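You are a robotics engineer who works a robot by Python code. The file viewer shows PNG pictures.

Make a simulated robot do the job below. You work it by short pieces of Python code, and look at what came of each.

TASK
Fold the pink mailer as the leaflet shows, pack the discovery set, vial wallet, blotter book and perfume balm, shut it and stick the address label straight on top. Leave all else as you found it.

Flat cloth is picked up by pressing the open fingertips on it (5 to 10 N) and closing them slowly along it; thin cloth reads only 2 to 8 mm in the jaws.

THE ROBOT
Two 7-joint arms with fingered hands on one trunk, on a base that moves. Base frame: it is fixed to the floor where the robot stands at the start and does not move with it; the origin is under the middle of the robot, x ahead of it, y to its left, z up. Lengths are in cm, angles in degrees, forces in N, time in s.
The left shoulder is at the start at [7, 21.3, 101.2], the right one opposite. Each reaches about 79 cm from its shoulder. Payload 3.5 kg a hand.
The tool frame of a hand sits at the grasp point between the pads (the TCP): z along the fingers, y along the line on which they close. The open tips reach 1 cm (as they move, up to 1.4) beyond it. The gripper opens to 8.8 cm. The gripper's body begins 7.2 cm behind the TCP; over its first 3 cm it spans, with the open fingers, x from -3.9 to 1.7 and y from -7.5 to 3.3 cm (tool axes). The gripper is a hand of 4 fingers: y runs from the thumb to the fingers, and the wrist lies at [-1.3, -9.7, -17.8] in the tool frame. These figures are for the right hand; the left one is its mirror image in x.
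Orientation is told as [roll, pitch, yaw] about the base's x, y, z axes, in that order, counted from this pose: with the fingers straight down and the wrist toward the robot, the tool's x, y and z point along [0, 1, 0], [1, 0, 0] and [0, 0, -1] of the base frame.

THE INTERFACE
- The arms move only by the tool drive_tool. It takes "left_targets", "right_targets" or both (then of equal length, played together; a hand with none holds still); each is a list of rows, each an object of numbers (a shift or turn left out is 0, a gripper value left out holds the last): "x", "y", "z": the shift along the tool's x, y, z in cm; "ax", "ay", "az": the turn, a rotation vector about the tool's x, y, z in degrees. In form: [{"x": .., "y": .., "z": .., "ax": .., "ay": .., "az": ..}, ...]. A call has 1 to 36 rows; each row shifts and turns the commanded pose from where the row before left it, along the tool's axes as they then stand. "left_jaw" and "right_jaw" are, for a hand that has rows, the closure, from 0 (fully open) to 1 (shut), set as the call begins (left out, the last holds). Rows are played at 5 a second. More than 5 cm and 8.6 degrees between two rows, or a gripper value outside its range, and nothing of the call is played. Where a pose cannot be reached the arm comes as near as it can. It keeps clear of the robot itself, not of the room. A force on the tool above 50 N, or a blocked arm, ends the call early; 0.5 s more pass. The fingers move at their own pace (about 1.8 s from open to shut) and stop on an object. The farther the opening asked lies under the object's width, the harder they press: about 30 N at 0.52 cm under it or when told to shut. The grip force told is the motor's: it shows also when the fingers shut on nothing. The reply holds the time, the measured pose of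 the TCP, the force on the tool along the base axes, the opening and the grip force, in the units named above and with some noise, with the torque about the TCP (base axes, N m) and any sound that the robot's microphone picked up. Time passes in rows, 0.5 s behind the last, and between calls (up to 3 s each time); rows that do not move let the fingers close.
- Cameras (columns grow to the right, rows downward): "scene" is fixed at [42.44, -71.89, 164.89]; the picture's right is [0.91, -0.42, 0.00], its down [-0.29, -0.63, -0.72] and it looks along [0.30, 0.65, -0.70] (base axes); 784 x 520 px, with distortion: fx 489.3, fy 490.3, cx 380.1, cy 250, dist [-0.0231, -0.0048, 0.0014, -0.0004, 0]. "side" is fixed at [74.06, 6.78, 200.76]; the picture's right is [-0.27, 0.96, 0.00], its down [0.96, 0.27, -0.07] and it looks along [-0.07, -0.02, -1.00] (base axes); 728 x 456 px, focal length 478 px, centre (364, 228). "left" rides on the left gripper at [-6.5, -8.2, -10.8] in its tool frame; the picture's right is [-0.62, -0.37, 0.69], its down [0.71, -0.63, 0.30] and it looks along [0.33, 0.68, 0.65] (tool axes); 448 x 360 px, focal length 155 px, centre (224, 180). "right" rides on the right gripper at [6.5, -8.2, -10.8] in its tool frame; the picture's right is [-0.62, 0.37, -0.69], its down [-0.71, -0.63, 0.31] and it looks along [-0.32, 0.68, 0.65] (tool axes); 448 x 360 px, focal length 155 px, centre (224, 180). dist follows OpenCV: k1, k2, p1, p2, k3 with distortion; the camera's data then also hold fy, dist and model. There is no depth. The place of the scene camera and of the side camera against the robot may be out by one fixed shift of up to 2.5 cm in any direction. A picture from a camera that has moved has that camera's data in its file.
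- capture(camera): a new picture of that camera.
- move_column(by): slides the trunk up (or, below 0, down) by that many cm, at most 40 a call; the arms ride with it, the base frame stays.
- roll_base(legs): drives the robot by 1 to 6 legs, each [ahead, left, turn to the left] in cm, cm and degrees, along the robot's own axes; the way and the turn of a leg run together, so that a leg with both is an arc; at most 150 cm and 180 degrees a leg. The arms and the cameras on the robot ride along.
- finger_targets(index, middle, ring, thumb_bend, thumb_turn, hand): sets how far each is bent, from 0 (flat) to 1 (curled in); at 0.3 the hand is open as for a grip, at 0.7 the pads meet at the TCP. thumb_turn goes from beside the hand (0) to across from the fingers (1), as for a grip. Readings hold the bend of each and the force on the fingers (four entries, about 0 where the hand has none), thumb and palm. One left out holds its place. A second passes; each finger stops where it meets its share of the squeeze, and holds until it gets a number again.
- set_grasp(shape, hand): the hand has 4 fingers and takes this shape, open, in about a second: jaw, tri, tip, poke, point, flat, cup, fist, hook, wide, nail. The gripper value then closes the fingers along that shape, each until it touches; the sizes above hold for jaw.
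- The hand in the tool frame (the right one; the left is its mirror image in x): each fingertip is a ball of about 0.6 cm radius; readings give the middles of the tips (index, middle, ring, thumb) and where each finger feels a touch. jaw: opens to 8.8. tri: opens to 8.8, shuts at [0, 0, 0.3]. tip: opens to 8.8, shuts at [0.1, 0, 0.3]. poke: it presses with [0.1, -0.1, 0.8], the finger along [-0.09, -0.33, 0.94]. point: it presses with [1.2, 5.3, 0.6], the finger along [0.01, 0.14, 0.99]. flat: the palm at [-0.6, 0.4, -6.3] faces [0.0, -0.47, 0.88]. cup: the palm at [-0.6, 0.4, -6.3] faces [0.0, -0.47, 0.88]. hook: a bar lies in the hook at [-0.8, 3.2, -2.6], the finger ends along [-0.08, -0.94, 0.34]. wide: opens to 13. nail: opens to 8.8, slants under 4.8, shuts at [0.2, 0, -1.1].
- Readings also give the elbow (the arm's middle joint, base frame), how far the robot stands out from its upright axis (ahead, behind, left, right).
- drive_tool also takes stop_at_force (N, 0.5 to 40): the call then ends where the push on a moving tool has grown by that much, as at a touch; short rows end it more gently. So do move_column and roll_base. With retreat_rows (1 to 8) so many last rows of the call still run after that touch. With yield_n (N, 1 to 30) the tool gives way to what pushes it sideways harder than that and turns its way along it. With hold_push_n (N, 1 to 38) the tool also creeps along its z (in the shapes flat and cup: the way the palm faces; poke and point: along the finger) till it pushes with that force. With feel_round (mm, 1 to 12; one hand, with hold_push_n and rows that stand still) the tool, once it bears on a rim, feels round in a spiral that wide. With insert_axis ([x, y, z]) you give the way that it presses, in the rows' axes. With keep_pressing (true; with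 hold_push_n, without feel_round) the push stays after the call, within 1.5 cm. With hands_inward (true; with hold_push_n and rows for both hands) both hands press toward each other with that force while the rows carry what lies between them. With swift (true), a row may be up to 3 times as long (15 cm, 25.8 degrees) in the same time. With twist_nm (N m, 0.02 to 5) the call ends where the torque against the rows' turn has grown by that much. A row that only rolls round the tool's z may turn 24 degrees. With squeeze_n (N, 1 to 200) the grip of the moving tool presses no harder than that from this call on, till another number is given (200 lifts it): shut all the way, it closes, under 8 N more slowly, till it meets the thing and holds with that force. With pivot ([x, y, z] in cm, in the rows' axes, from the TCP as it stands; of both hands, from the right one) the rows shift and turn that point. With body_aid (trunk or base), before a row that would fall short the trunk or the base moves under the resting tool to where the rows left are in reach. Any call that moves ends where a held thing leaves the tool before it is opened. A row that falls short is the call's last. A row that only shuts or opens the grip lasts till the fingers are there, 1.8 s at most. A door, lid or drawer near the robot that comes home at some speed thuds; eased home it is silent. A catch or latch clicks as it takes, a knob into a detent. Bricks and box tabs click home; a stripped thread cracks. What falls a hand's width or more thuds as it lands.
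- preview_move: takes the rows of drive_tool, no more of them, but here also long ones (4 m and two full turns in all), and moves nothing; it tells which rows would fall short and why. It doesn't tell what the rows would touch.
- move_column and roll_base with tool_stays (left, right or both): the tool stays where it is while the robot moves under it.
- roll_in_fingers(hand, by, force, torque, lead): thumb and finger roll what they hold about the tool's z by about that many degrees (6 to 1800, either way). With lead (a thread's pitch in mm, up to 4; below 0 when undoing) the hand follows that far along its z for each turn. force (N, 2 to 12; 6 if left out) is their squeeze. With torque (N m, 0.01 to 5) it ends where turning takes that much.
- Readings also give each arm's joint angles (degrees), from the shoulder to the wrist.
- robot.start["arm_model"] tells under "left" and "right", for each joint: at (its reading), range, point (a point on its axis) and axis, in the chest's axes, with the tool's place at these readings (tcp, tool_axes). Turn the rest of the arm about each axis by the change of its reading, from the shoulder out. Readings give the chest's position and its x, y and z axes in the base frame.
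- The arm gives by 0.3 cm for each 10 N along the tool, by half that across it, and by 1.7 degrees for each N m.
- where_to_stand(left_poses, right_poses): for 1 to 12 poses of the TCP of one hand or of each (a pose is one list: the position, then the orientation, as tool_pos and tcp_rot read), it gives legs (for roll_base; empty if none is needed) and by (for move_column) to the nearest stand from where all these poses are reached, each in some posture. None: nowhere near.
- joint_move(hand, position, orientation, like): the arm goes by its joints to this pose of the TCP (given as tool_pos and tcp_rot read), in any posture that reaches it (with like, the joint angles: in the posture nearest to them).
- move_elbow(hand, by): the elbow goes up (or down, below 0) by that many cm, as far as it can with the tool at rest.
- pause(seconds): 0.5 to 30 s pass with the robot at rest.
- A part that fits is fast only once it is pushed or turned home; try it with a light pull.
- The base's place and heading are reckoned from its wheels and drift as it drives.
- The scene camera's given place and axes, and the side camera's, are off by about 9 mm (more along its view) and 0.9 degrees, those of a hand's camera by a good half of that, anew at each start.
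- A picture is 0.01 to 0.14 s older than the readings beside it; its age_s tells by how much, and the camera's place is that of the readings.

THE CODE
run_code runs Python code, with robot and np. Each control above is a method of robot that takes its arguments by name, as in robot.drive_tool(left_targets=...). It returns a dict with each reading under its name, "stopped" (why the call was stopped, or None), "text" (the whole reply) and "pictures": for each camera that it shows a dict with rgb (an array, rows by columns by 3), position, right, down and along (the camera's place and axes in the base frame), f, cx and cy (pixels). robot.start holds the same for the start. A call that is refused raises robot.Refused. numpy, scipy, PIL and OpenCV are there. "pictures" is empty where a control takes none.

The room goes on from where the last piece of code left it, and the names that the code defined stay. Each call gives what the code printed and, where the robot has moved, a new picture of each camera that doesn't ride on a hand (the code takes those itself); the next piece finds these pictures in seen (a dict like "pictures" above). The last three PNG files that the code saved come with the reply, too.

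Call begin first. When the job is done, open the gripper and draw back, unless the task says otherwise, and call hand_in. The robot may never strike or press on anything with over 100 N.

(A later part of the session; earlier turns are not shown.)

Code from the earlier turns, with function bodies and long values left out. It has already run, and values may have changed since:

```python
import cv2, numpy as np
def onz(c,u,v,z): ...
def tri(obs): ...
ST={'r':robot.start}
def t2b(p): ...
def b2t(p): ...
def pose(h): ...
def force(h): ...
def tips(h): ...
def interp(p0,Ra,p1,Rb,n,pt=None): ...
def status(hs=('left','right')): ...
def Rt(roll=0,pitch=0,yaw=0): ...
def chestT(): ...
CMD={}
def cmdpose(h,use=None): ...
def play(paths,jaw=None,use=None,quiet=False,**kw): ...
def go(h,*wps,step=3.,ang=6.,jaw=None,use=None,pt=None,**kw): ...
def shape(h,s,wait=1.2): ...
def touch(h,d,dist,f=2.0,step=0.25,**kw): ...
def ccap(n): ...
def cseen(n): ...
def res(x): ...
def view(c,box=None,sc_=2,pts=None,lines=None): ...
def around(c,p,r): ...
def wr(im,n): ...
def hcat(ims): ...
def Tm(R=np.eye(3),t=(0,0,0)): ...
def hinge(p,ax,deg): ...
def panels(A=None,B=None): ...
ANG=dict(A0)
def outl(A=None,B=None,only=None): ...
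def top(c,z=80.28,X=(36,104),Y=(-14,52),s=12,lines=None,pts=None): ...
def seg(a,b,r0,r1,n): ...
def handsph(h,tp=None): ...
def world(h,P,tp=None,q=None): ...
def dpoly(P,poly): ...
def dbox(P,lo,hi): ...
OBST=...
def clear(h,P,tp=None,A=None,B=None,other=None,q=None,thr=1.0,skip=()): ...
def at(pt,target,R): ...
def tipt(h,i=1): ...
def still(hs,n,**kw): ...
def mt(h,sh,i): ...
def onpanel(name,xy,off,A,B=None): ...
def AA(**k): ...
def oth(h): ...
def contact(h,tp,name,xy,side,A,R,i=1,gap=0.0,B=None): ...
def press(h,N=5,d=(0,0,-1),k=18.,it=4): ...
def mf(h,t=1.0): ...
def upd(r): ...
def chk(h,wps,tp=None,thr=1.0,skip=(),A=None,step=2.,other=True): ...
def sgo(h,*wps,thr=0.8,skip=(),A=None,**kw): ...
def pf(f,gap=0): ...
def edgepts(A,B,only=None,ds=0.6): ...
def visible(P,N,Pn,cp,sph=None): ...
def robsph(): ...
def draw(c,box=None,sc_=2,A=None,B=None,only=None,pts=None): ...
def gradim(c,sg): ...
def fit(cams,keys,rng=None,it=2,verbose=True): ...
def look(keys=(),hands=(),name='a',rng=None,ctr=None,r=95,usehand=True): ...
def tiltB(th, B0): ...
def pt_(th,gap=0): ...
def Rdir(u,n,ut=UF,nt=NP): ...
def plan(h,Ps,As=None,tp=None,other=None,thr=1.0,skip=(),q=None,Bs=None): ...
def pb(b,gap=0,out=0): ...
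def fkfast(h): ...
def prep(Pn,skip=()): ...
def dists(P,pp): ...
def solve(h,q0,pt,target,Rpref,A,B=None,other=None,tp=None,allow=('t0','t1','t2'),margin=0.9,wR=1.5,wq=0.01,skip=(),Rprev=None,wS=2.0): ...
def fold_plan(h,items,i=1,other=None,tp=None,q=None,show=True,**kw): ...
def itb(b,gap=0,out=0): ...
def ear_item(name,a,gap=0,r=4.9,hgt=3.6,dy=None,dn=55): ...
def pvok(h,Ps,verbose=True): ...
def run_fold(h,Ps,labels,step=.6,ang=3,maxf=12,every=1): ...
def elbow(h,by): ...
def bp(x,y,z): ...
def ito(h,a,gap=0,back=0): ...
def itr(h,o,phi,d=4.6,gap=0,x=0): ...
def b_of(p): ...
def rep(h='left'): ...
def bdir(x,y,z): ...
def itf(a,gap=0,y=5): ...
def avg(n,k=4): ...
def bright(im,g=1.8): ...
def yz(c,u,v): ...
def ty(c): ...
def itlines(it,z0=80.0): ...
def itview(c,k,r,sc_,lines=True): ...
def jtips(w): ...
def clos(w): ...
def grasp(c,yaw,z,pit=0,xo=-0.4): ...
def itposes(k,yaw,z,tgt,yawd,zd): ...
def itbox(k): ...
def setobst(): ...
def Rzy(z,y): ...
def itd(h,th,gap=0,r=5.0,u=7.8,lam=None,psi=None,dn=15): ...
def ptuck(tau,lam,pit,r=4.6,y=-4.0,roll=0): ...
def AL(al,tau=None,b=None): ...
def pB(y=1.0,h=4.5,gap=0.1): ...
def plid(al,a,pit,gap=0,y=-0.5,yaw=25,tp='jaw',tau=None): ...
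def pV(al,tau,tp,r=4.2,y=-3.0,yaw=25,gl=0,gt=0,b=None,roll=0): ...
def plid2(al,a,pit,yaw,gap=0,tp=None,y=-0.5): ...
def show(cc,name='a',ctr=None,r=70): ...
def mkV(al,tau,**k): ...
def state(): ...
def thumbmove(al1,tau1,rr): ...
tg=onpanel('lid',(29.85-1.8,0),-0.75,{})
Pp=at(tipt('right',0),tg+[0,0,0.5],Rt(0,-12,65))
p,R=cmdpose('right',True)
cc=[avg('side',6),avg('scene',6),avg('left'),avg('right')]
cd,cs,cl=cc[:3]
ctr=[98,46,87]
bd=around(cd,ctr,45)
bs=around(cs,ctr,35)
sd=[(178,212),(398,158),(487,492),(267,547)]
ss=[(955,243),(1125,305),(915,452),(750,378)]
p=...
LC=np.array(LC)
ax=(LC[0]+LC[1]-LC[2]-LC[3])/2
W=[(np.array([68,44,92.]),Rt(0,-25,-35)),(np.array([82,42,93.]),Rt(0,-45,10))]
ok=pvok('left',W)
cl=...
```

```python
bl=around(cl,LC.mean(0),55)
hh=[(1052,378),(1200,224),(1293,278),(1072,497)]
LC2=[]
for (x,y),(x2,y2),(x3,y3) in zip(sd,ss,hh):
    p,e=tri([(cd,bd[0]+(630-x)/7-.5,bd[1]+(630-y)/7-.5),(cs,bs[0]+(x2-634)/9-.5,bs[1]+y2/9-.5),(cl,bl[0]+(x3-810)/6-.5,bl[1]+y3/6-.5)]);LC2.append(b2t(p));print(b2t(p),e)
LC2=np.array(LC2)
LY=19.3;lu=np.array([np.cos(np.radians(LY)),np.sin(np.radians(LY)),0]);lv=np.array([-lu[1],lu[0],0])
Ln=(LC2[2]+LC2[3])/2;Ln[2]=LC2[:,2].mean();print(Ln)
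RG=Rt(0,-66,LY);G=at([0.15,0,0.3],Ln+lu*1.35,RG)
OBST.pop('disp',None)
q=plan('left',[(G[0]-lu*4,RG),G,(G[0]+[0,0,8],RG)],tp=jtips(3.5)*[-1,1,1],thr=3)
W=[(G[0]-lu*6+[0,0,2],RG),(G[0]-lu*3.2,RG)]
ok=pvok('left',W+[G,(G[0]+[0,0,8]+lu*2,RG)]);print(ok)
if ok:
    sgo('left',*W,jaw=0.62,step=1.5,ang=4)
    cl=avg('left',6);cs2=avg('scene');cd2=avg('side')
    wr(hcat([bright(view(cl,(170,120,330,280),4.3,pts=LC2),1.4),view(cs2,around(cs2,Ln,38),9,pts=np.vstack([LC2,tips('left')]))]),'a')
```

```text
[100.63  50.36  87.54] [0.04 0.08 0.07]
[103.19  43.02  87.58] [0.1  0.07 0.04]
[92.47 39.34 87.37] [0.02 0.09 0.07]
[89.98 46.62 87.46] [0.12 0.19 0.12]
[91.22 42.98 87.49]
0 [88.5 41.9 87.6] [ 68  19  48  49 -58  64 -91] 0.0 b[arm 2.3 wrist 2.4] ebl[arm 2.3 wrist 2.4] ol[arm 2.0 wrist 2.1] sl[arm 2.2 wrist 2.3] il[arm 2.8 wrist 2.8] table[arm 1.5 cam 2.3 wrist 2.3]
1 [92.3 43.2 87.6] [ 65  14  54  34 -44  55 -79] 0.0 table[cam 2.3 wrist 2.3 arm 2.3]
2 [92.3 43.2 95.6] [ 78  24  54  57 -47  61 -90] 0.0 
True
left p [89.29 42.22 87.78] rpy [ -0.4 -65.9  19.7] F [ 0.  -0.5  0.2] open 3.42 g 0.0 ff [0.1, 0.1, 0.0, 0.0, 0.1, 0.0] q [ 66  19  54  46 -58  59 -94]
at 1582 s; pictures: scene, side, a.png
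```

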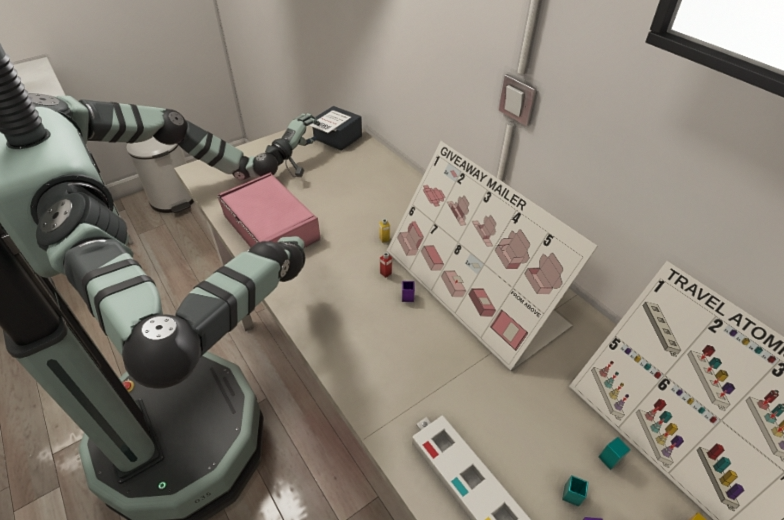

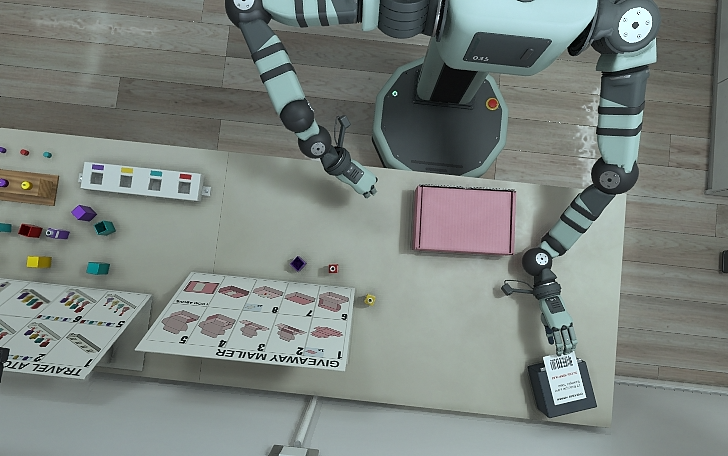

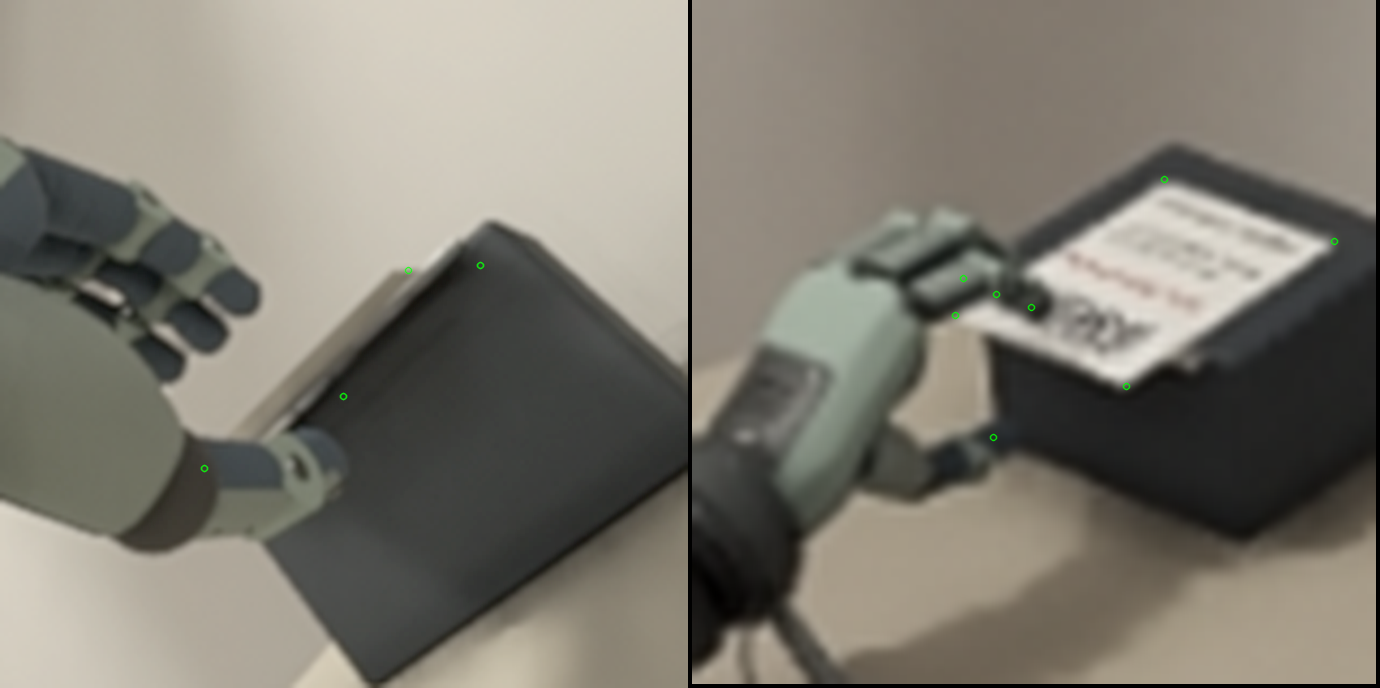

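```python
Gp=G[0]+lu*0.1
p,R=cmdpose('left')
r=play({'left':interp(p,R,Gp,RG,10)},stop_at_force=3.0);print(tips('left'),ST['r']['left_finger forces'])
f0=mf('left',1.5)
still(['left'],3,jaw={'left':0.8},quiet=True);upd(robot.pause(seconds=.8))
cl=avg('left',4);cs2=avg('scene');cd2=avg('side')
print([(np.round((t-Ln)@lu,2),np.round((t-Ln)@lv,2),np.round(t[2]-Ln[2],2)) for t in tips('left')],ST['r']['left_finger forces'])
wr(hcat([bright(view(cl,(170,120,330,280),4.3,pts=LC2),1.4),view(cs2,around(cs2,Ln,38),9,pts=np.vstack([LC2,tips('left')]))]),'a')
```

```text
left p [92.46 43.31 87.67] rpy [ -0.4 -65.9  19.7] F [0.4 0.4 0.4] open 3.42 g 0.1 ff [0.1, 0.0, 0.0, 0.0, 0.0, 0.1] q [ 63  15  60  32 -47  51 -85]
[[93.78 43.18 89.59]
 [93.22 44.57 89.63]
 [92.66 45.79 89.84]
 [91.79 43.14 85.32]] [0.1, 0.0, 0.0, 0.0, 0.0, 0.1]
[(np.float64(2.21), np.float64(-0.58), np.float64(1.4)), (np.float64(2.17), np.float64(0.75), np.float64(1.37)), (np.float64(1.94), np.float64(2.17), np.float64(1.67)), (np.float64(0.78), np.float64(-0.06), np.float64(-1.39))] [0.0, 0.0, 0.1, 0.1, 0.1, 0.0]
at 1589 s; pictures: scene, side, a.png
```

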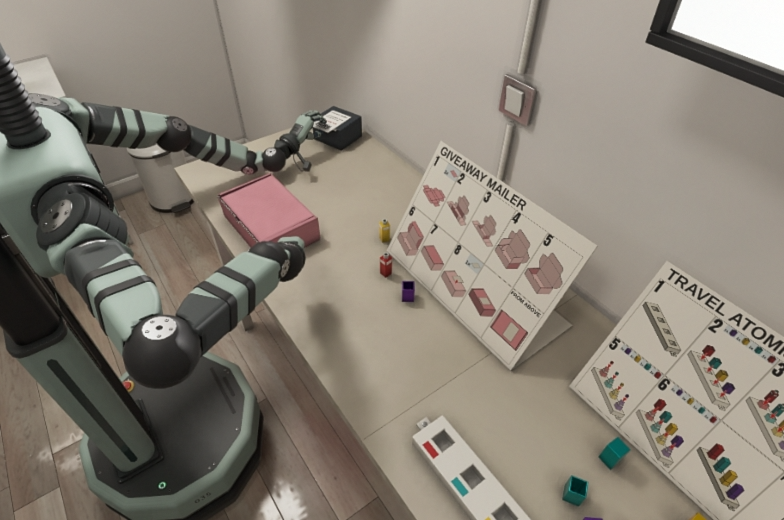

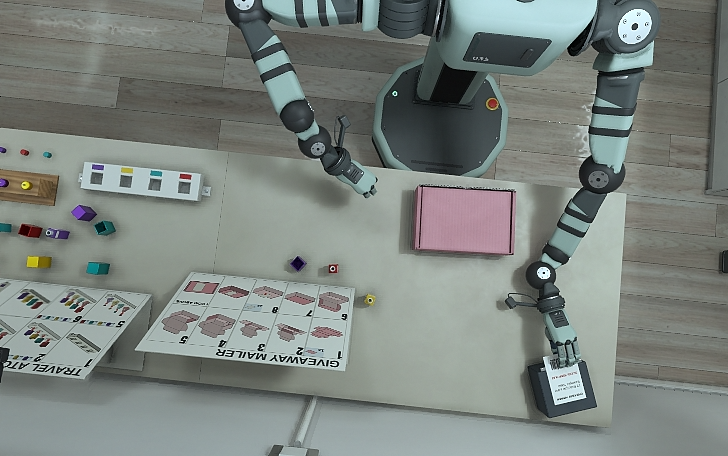

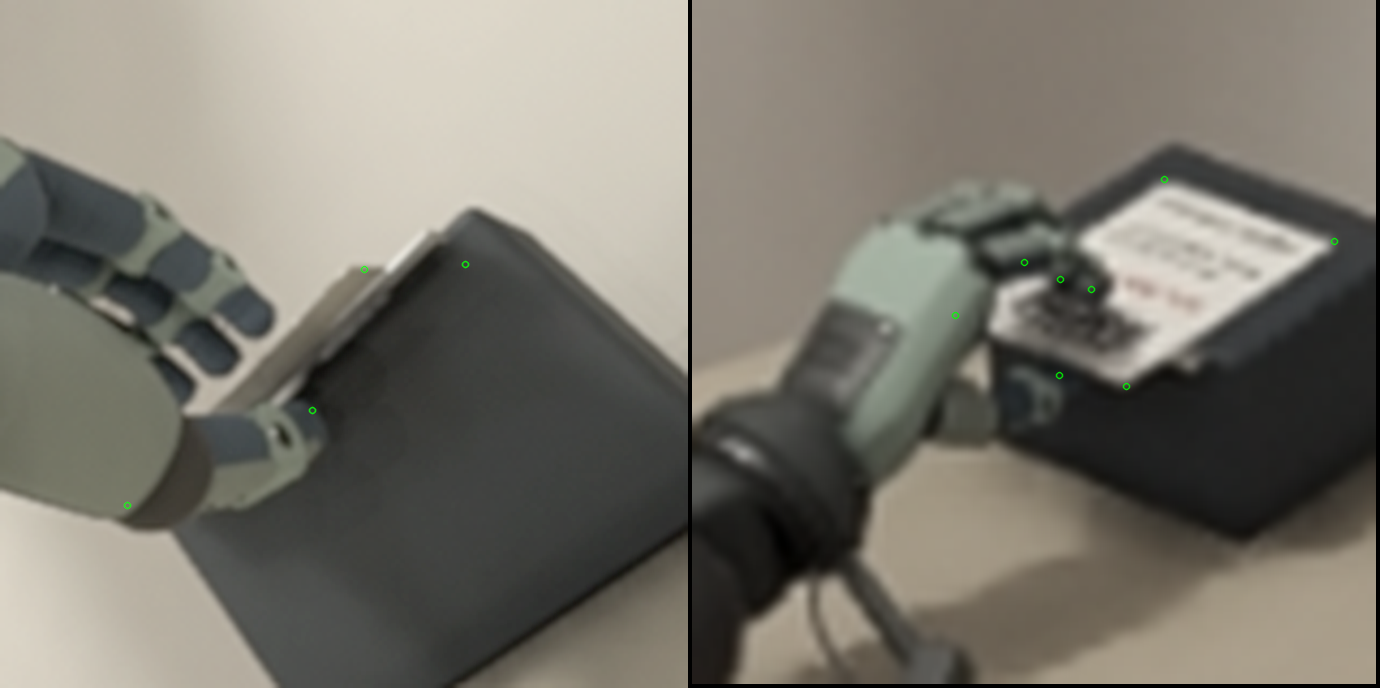

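```python
print(status())
import inspect
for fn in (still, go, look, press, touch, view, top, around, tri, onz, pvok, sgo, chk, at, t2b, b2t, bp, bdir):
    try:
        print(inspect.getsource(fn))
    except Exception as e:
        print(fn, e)
```

```text
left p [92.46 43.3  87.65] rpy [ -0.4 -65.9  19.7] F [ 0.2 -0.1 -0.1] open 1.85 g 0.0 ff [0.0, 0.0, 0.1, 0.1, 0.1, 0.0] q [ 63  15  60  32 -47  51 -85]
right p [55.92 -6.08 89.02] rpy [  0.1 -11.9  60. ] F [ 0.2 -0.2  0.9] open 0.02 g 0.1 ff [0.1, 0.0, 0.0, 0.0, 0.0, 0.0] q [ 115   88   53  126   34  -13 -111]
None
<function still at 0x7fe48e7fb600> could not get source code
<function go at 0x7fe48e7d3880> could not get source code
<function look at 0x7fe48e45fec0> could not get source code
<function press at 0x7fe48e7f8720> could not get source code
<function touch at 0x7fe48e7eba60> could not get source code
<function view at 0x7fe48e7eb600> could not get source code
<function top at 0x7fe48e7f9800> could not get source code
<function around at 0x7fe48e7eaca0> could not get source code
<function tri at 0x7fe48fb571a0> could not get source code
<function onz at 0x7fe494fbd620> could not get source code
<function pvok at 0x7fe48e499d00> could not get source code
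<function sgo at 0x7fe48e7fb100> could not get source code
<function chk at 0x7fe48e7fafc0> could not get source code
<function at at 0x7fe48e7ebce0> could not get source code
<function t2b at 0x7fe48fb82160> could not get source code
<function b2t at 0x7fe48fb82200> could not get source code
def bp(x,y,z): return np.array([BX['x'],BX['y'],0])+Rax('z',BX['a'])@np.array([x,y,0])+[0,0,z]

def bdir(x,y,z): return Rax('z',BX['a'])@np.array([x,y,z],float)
at 1589 s; pictures: none, as the robot has not moved
```

```python
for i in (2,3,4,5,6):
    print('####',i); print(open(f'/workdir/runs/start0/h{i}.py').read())
cs=[ccap('side'),ccap('scene'),ccap('left')]
c=[96,45,87]
wr(hcat([np.rot90(view(cs[0],around(cs[0],c,60),5),2),view(cs[1],around(cs[1],c,50),6)]),'a')
wr(view(cs[2],None,2.5),'b')
```

```text
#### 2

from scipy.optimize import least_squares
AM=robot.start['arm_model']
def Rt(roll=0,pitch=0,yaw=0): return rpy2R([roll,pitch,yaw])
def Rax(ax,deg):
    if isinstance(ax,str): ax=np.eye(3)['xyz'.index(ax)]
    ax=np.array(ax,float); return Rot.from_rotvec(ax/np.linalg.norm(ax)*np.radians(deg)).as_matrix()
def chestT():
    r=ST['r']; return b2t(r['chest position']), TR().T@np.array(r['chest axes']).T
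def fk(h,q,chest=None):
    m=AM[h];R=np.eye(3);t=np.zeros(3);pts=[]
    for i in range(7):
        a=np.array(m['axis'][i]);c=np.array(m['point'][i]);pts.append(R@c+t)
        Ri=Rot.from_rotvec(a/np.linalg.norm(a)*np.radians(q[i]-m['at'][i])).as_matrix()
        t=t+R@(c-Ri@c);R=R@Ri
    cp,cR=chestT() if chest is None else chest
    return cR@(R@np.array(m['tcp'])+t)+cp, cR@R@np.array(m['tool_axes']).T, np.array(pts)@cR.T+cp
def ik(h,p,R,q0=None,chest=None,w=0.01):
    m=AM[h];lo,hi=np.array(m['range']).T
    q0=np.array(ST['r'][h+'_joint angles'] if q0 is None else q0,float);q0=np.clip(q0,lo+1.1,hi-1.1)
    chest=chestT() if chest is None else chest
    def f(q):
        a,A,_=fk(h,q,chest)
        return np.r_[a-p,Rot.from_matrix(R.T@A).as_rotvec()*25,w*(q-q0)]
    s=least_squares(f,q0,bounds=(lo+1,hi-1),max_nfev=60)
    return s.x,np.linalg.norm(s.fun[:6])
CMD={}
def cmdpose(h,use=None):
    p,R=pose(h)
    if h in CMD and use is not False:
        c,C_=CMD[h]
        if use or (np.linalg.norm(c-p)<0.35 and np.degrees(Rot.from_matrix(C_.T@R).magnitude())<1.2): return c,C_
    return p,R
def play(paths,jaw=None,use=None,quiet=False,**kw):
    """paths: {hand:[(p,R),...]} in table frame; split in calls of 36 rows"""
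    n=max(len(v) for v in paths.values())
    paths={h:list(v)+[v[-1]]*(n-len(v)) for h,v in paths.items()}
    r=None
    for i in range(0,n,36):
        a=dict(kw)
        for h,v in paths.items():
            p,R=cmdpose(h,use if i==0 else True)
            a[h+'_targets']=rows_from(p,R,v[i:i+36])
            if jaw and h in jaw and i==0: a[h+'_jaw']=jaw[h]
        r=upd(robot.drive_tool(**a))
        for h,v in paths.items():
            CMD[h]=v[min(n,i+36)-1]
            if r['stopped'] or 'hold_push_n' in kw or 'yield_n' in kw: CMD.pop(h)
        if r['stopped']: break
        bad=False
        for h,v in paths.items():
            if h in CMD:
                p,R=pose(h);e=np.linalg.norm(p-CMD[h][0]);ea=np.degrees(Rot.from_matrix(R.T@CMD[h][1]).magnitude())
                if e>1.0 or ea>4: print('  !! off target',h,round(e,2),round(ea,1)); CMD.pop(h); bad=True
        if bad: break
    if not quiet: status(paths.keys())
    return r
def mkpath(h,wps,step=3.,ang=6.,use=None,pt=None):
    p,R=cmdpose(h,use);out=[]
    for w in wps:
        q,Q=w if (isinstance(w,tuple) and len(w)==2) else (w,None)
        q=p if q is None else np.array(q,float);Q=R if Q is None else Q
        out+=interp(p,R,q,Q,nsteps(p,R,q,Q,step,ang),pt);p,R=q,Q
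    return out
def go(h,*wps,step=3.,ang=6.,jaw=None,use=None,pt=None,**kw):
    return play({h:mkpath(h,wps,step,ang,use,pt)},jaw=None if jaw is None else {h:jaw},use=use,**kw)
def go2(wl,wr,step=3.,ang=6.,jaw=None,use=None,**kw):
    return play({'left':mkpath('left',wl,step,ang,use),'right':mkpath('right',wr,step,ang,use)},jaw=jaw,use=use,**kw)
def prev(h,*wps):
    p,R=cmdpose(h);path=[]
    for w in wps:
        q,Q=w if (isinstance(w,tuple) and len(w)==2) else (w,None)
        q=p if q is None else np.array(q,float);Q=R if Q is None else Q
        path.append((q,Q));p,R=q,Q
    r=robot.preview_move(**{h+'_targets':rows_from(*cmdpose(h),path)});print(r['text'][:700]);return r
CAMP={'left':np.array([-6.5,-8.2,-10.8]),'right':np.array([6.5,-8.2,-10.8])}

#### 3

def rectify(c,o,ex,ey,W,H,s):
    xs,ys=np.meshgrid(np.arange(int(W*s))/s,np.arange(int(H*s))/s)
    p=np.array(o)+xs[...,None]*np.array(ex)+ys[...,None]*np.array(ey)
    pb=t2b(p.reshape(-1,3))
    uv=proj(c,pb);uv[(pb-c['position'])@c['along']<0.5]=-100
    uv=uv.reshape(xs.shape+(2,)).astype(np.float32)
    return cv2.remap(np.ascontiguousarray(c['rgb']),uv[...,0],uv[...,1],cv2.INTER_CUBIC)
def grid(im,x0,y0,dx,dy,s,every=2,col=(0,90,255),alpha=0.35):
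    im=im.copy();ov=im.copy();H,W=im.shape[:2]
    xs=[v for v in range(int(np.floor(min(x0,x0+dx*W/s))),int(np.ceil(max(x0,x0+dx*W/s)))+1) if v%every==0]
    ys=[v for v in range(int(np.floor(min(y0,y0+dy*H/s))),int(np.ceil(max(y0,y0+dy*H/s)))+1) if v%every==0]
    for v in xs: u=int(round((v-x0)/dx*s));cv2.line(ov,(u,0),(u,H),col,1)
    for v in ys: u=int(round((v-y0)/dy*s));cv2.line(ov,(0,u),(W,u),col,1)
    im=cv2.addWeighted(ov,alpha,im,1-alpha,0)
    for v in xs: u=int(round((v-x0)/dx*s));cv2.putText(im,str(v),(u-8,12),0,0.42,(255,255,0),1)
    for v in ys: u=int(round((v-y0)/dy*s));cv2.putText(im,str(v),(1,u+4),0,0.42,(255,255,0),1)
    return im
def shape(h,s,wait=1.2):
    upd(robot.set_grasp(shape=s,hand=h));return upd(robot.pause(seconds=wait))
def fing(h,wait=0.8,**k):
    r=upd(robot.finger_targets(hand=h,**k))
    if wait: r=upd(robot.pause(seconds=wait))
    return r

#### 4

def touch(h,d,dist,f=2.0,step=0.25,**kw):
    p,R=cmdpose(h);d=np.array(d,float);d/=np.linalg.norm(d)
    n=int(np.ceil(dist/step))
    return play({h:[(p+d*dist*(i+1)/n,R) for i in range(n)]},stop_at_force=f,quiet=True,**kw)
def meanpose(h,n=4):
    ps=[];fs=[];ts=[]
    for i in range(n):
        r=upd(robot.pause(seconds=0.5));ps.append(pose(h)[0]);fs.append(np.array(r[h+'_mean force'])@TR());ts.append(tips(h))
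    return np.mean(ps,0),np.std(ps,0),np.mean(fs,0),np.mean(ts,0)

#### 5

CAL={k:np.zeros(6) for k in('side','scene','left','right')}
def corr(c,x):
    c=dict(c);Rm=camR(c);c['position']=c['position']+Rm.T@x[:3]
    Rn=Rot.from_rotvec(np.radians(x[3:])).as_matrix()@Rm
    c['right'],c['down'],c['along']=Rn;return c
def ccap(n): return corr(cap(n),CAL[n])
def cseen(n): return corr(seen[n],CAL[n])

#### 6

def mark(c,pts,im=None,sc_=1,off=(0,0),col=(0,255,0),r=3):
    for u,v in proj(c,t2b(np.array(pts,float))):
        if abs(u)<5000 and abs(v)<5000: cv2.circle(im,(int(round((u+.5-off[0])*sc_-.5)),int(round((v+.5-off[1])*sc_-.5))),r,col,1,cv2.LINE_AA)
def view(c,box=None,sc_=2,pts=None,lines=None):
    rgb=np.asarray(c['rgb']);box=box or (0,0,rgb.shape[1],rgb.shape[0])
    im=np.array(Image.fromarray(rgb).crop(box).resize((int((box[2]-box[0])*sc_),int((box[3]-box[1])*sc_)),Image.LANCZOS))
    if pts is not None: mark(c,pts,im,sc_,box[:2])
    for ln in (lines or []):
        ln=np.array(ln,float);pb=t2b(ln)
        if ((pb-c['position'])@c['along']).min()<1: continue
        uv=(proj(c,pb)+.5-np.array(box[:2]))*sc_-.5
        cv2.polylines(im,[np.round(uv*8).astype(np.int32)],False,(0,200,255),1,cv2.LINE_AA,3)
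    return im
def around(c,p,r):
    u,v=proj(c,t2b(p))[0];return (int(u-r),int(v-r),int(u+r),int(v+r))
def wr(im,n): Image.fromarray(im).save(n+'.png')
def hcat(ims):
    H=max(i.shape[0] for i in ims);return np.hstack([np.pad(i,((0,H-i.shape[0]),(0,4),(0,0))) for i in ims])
at 1589 s; pictures: a.png, b.png
```

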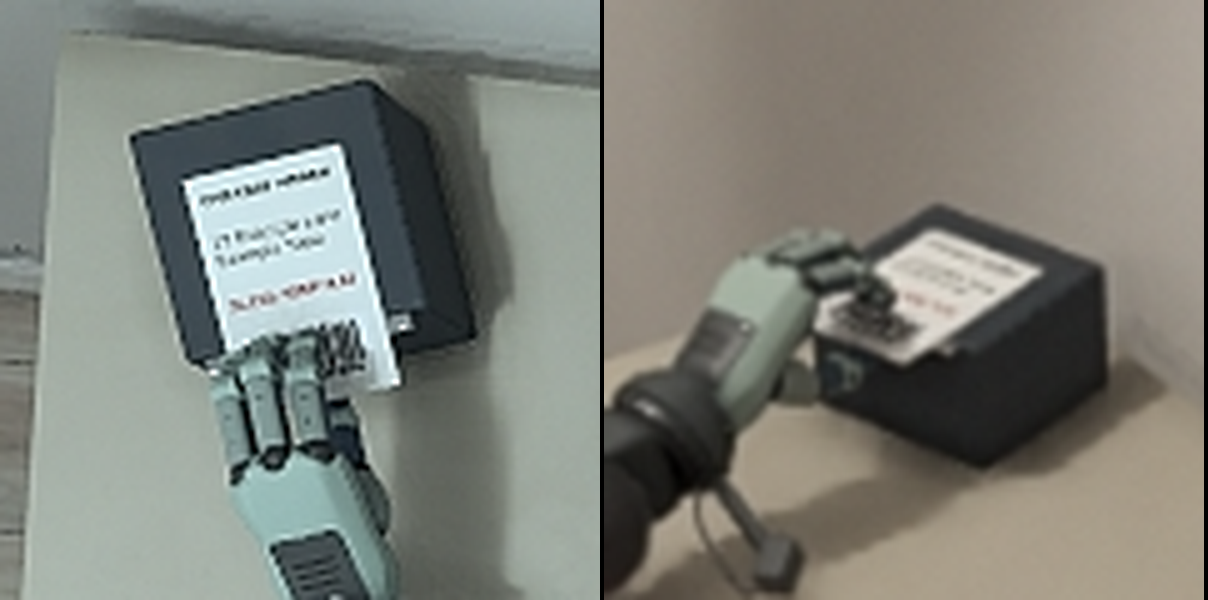

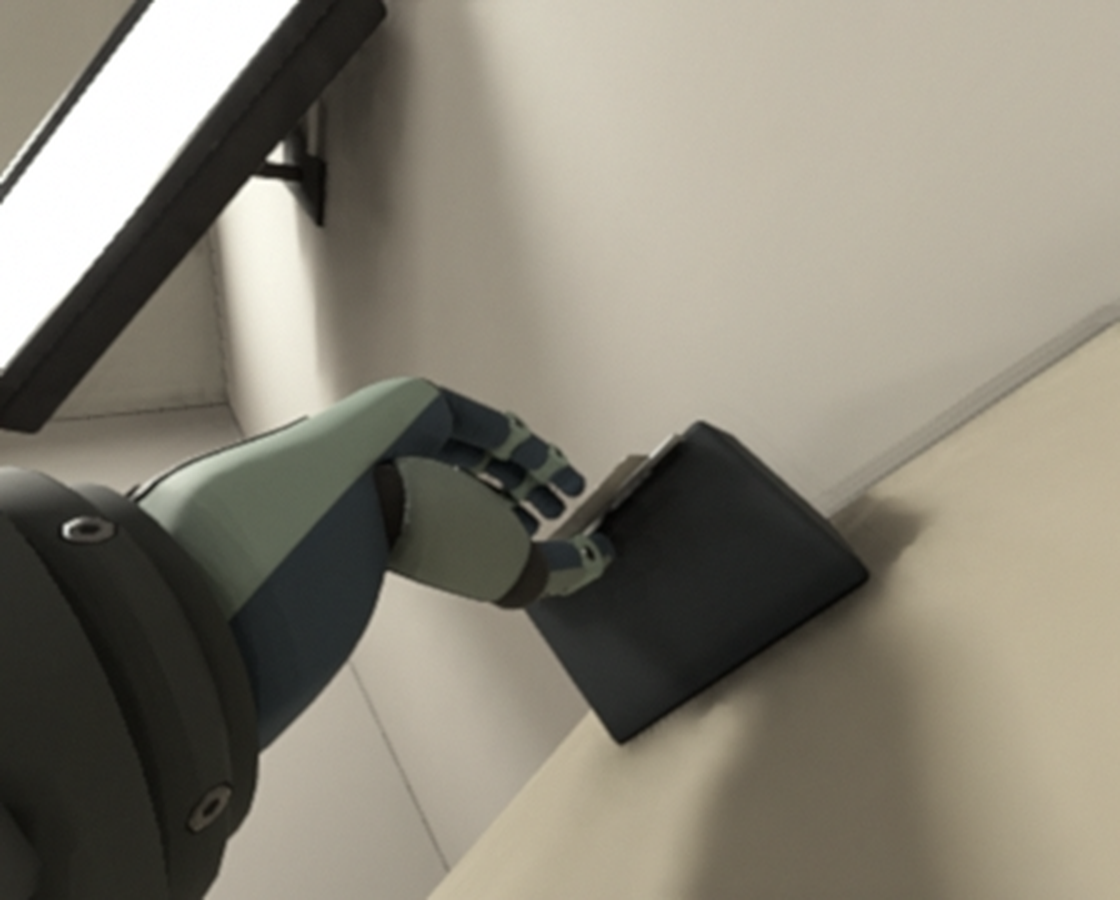

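```python
cs_before=[avg('side',4),avg('scene',4)]
f0=mf('left',1.0)
def lrep():
    t=tips('left')
    print('tips (u,v,dz):',[(round(float((p-Ln)@lu),2),round(float((p-Ln)@lv),2),round(float(p[2]-Ln[2]),2)) for p in t])
    print('F',(mf('left',.5)-f0).round(2),'open',ST['r']['left_opening'],'g',ST['r']['left_grasp_force'],ST['r']['left_finger forces'])
lrep()
still(['left'],5,jaw={'left':0.9},squeeze_n=8,quiet=True);lrep()
still(['left'],8,jaw={'left':1.0},squeeze_n=8,quiet=True);lrep()
cs=[ccap('side'),ccap('scene'),ccap('left')]
c=[96,45,87]
wr(hcat([np.rot90(view(cs[0],around(cs[0],c,60),5),2),view(cs[1],around(cs[1],c,50),6)]),'a')
wr(view(cs[2],(150,130,330,290),6),'b')
```

```text
tips (u,v,dz): [(2.21, -0.58, 1.4), (2.17, 0.75, 1.37), (1.94, 2.17, 1.67), (0.78, -0.06, -1.39)]
F [ 0.31 -0.38  0.07] open 1.85 g 0.0 [0.1, 0.0, 0.0, 0.0, 0.0, 0.0]
tips (u,v,dz): [(2.1, -0.61, 0.98), (2.01, 0.69, 1.01), (1.76, 2.2, 1.1), (1.09, -0.12, -1.09)]
F [ 0.2  -0.22  0.04] open 0.75 g 0.0 [0.0, 0.0, 0.0, 0.0, 0.0, 0.0]
tips (u,v,dz): [(1.74, -0.65, 0.3), (1.7, 0.81, 0.47), (1.36, 2.19, 0.48), (1.16, -0.05, -0.53)]
F [1.09 0.01 2.04] open 0.0 g 7.6 [7.3, 1.3, 2.4, 0.1, 9.0, 0.1]
at 1595 s; pictures: scene, side, a.png, b.png
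```

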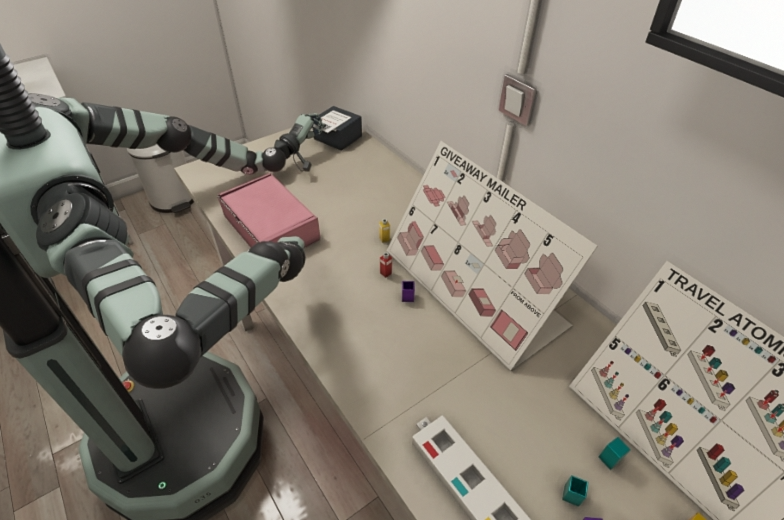

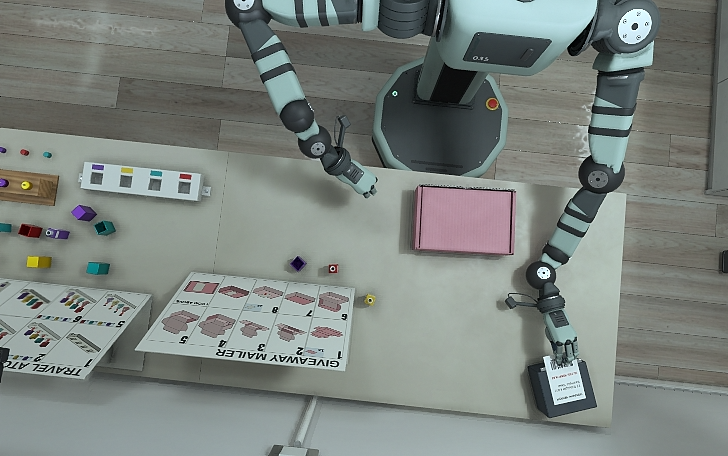

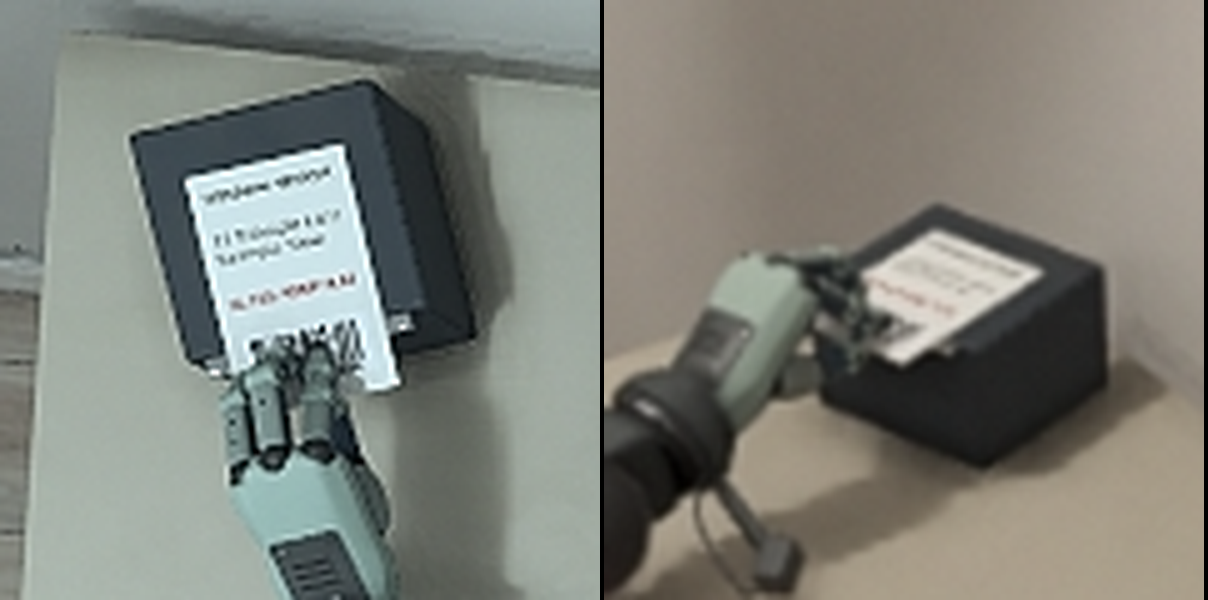

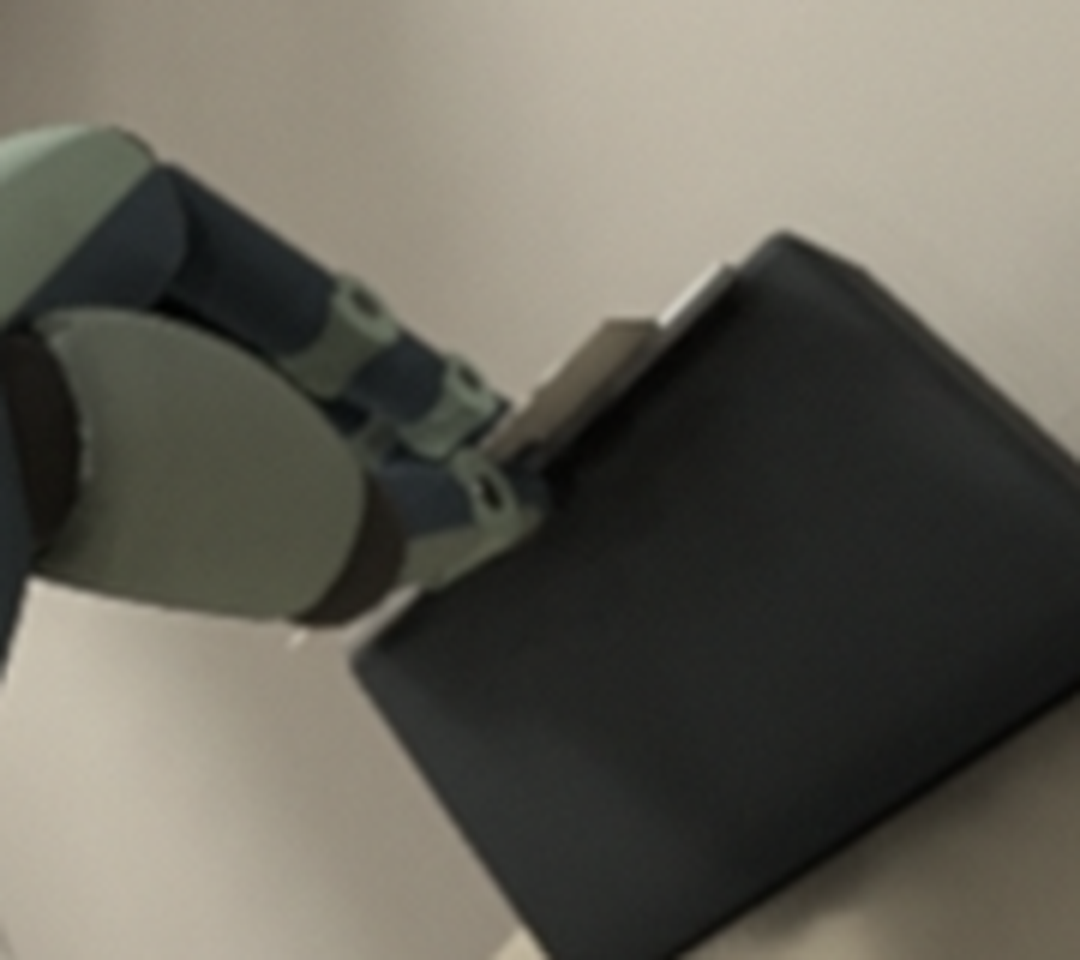

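```python
def lview(c=[96,45,87],box=(150,130,330,290),r=60):
    cs=[ccap('side'),ccap('scene'),ccap('left')]
    wr(hcat([np.rot90(view(cs[0],around(cs[0],c,r),300/r),2),view(cs[1],around(cs[1],c,int(r*5/6)),300/int(r*5/6))]),'a')
    wr(view(cs[2],box,800/(box[2]-box[0])),'b')
    return cs
for i in range(4):
    p,R=cmdpose('left',True)
    r=go('left',(p+[0,0,0.3],R),step=0.15,quiet=True,use=True)
    print(i,pose('left')[0]);lrep()
    if r['stopped'] or np.linalg.norm(force('left')-f0)>7: break
cs=lview()
```

```text
0 [92.41 43.36 87.99]
tips (u,v,dz): [(1.73, -0.59, 0.58), (1.66, 0.8, 0.74), (1.34, 2.25, 0.75), (1.15, 0.01, -0.26)]
F [ 0.6  -0.3   1.13] open 0.0 g 8.2 [6.5, 0.9, 2.4, 0.1, 9.0, 0.1]
1 [92.48 43.42 88.28]
tips (u,v,dz): [(1.64, -0.54, 0.86), (1.83, 1.05, 1.13), (1.43, 2.28, 1.04), (1.33, -0.01, 0.04)]
F [ 0.36 -0.38  1.11] open 0.0 g 8.2 [6.2, 0.8, 2.3, 0.1, 8.7, 0.1]
2 [92.38 43.49 88.64]
tips (u,v,dz): [(1.64, -0.36, 1.25), (1.76, 1.15, 1.49), (1.37, 2.38, 1.39), (1.24, 0.06, 0.49)]
F [ 0.53 -0.34  0.49] open 0.0 g 8.3 [5.9, 0.9, 1.9, 0.1, 8.3, 0.0]
3 [92.38 43.41 88.96]
tips (u,v,dz): [(1.61, -0.44, 1.57), (1.73, 1.07, 1.81), (1.34, 2.3, 1.71), (1.21, -0.02, 0.81)]
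F [ 0.69 -0.38  0.69] open 0.0 g 8.1 [5.7, 0.7, 1.8, 0.1, 8.0, 0.0]
at 1601 s; pictures: scene, side, a.png, b.png
```

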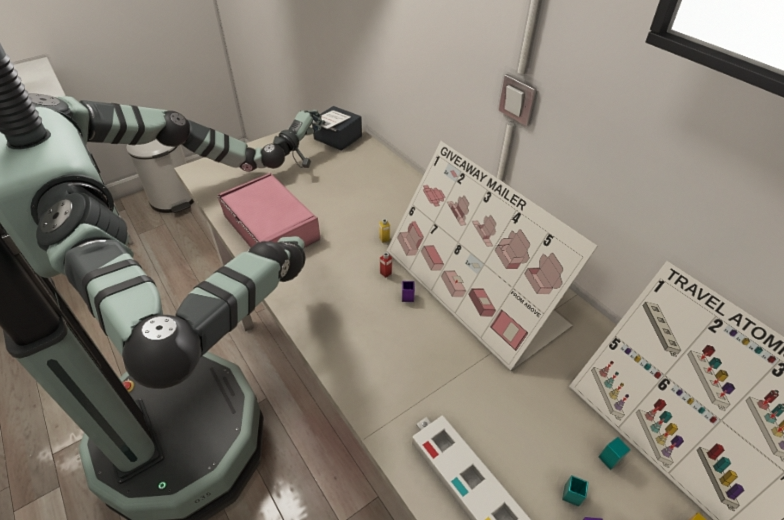

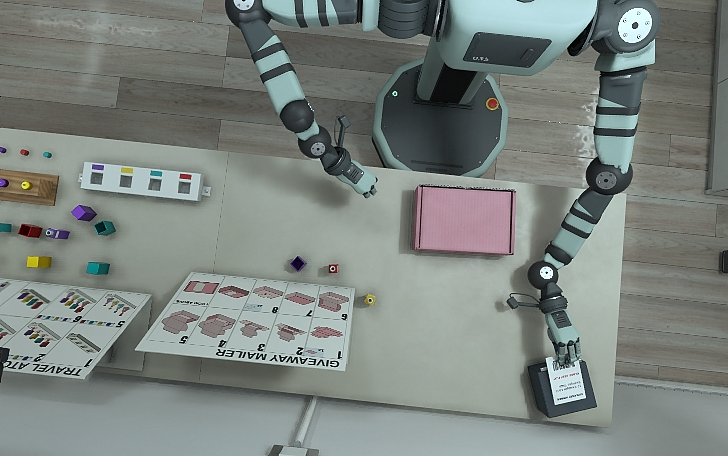

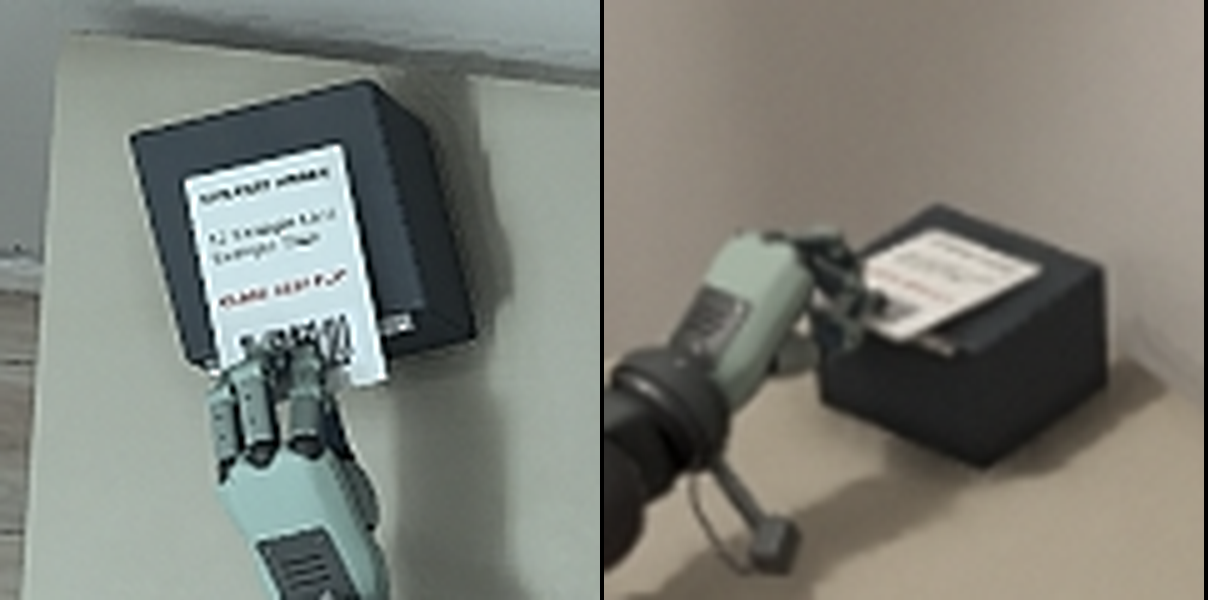

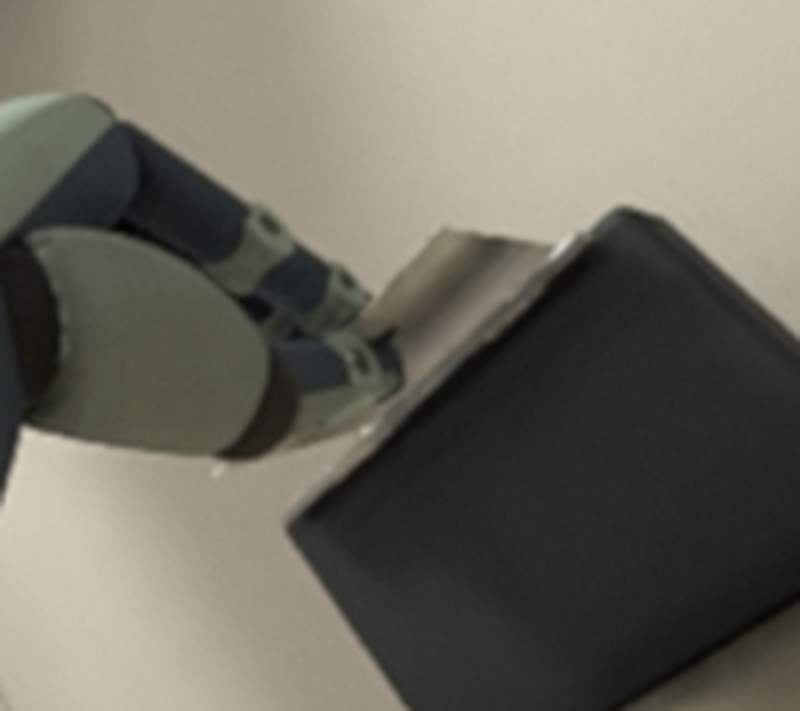

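```python
for i in range(5):
    p,R=cmdpose('left',True)
    r=go('left',(p+[0,0,0.5]+lu*0.08,R),step=0.25,quiet=True,use=True)
    print(i,pose('left')[0]);lrep()
    if r['stopped'] or np.linalg.norm(force('left')-f0)>5: break
cs=lview(box=(130,110,350,310))
```

```text
0 [92.48 43.27 89.37]
tips (u,v,dz): [(1.77, -0.72, 2.04), (1.57, 0.83, 2.18), (1.39, 2.14, 2.12), (1.26, -0.18, 1.22)]
F [ 0.34 -0.4   0.22] open 0.0 g 8.0 [5.1, 0.8, 1.4, 0.1, 7.3, 0.1]
1 [92.64 43.57 89.89]
tips (u,v,dz): [(1.98, -0.38, 2.75), (1.78, 1.01, 2.56), (1.58, 2.53, 2.52), (1.49, 0.01, 1.86)]
F [0.33 0.25 0.21] open 0.03 g 8.1 [4.0, 2.1, 1.1, 0.0, 7.0, 0.0]
2 [92.73 43.4  90.42]
tips (u,v,dz): [(2.05, -0.52, 3.25), (1.81, 0.82, 3.09), (1.6, 2.19, 3.09), (1.52, -0.18, 2.39)]
F [ 0.81 -0.31  0.24] open 0.0 g 8.6 [4.0, 1.6, 0.7, 0.1, 6.1, 0.0]
3 [92.83 43.47 90.89]
tips (u,v,dz): [(2.18, -0.48, 3.72), (1.93, 0.85, 3.56), (1.72, 2.19, 3.57), (1.64, -0.15, 2.86)]
F [ 0.08 -0.23  0.17] open 0.0 g 7.8 [3.8, 1.6, 0.6, 0.0, 6.1, 0.0]
4 [92.83 43.48 91.46]
tips (u,v,dz): [(2.1, -0.47, 4.21), (1.93, 0.87, 4.13), (1.71, 2.24, 4.13), (1.64, -0.14, 3.43)]
F [ 0.39 -0.31  0.17] open 0.0 g 7.7 [3.8, 1.8, 0.5, 0.0, 5.9, 0.1]
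at 1608 s; pictures: scene, side, a.png, b.png
```

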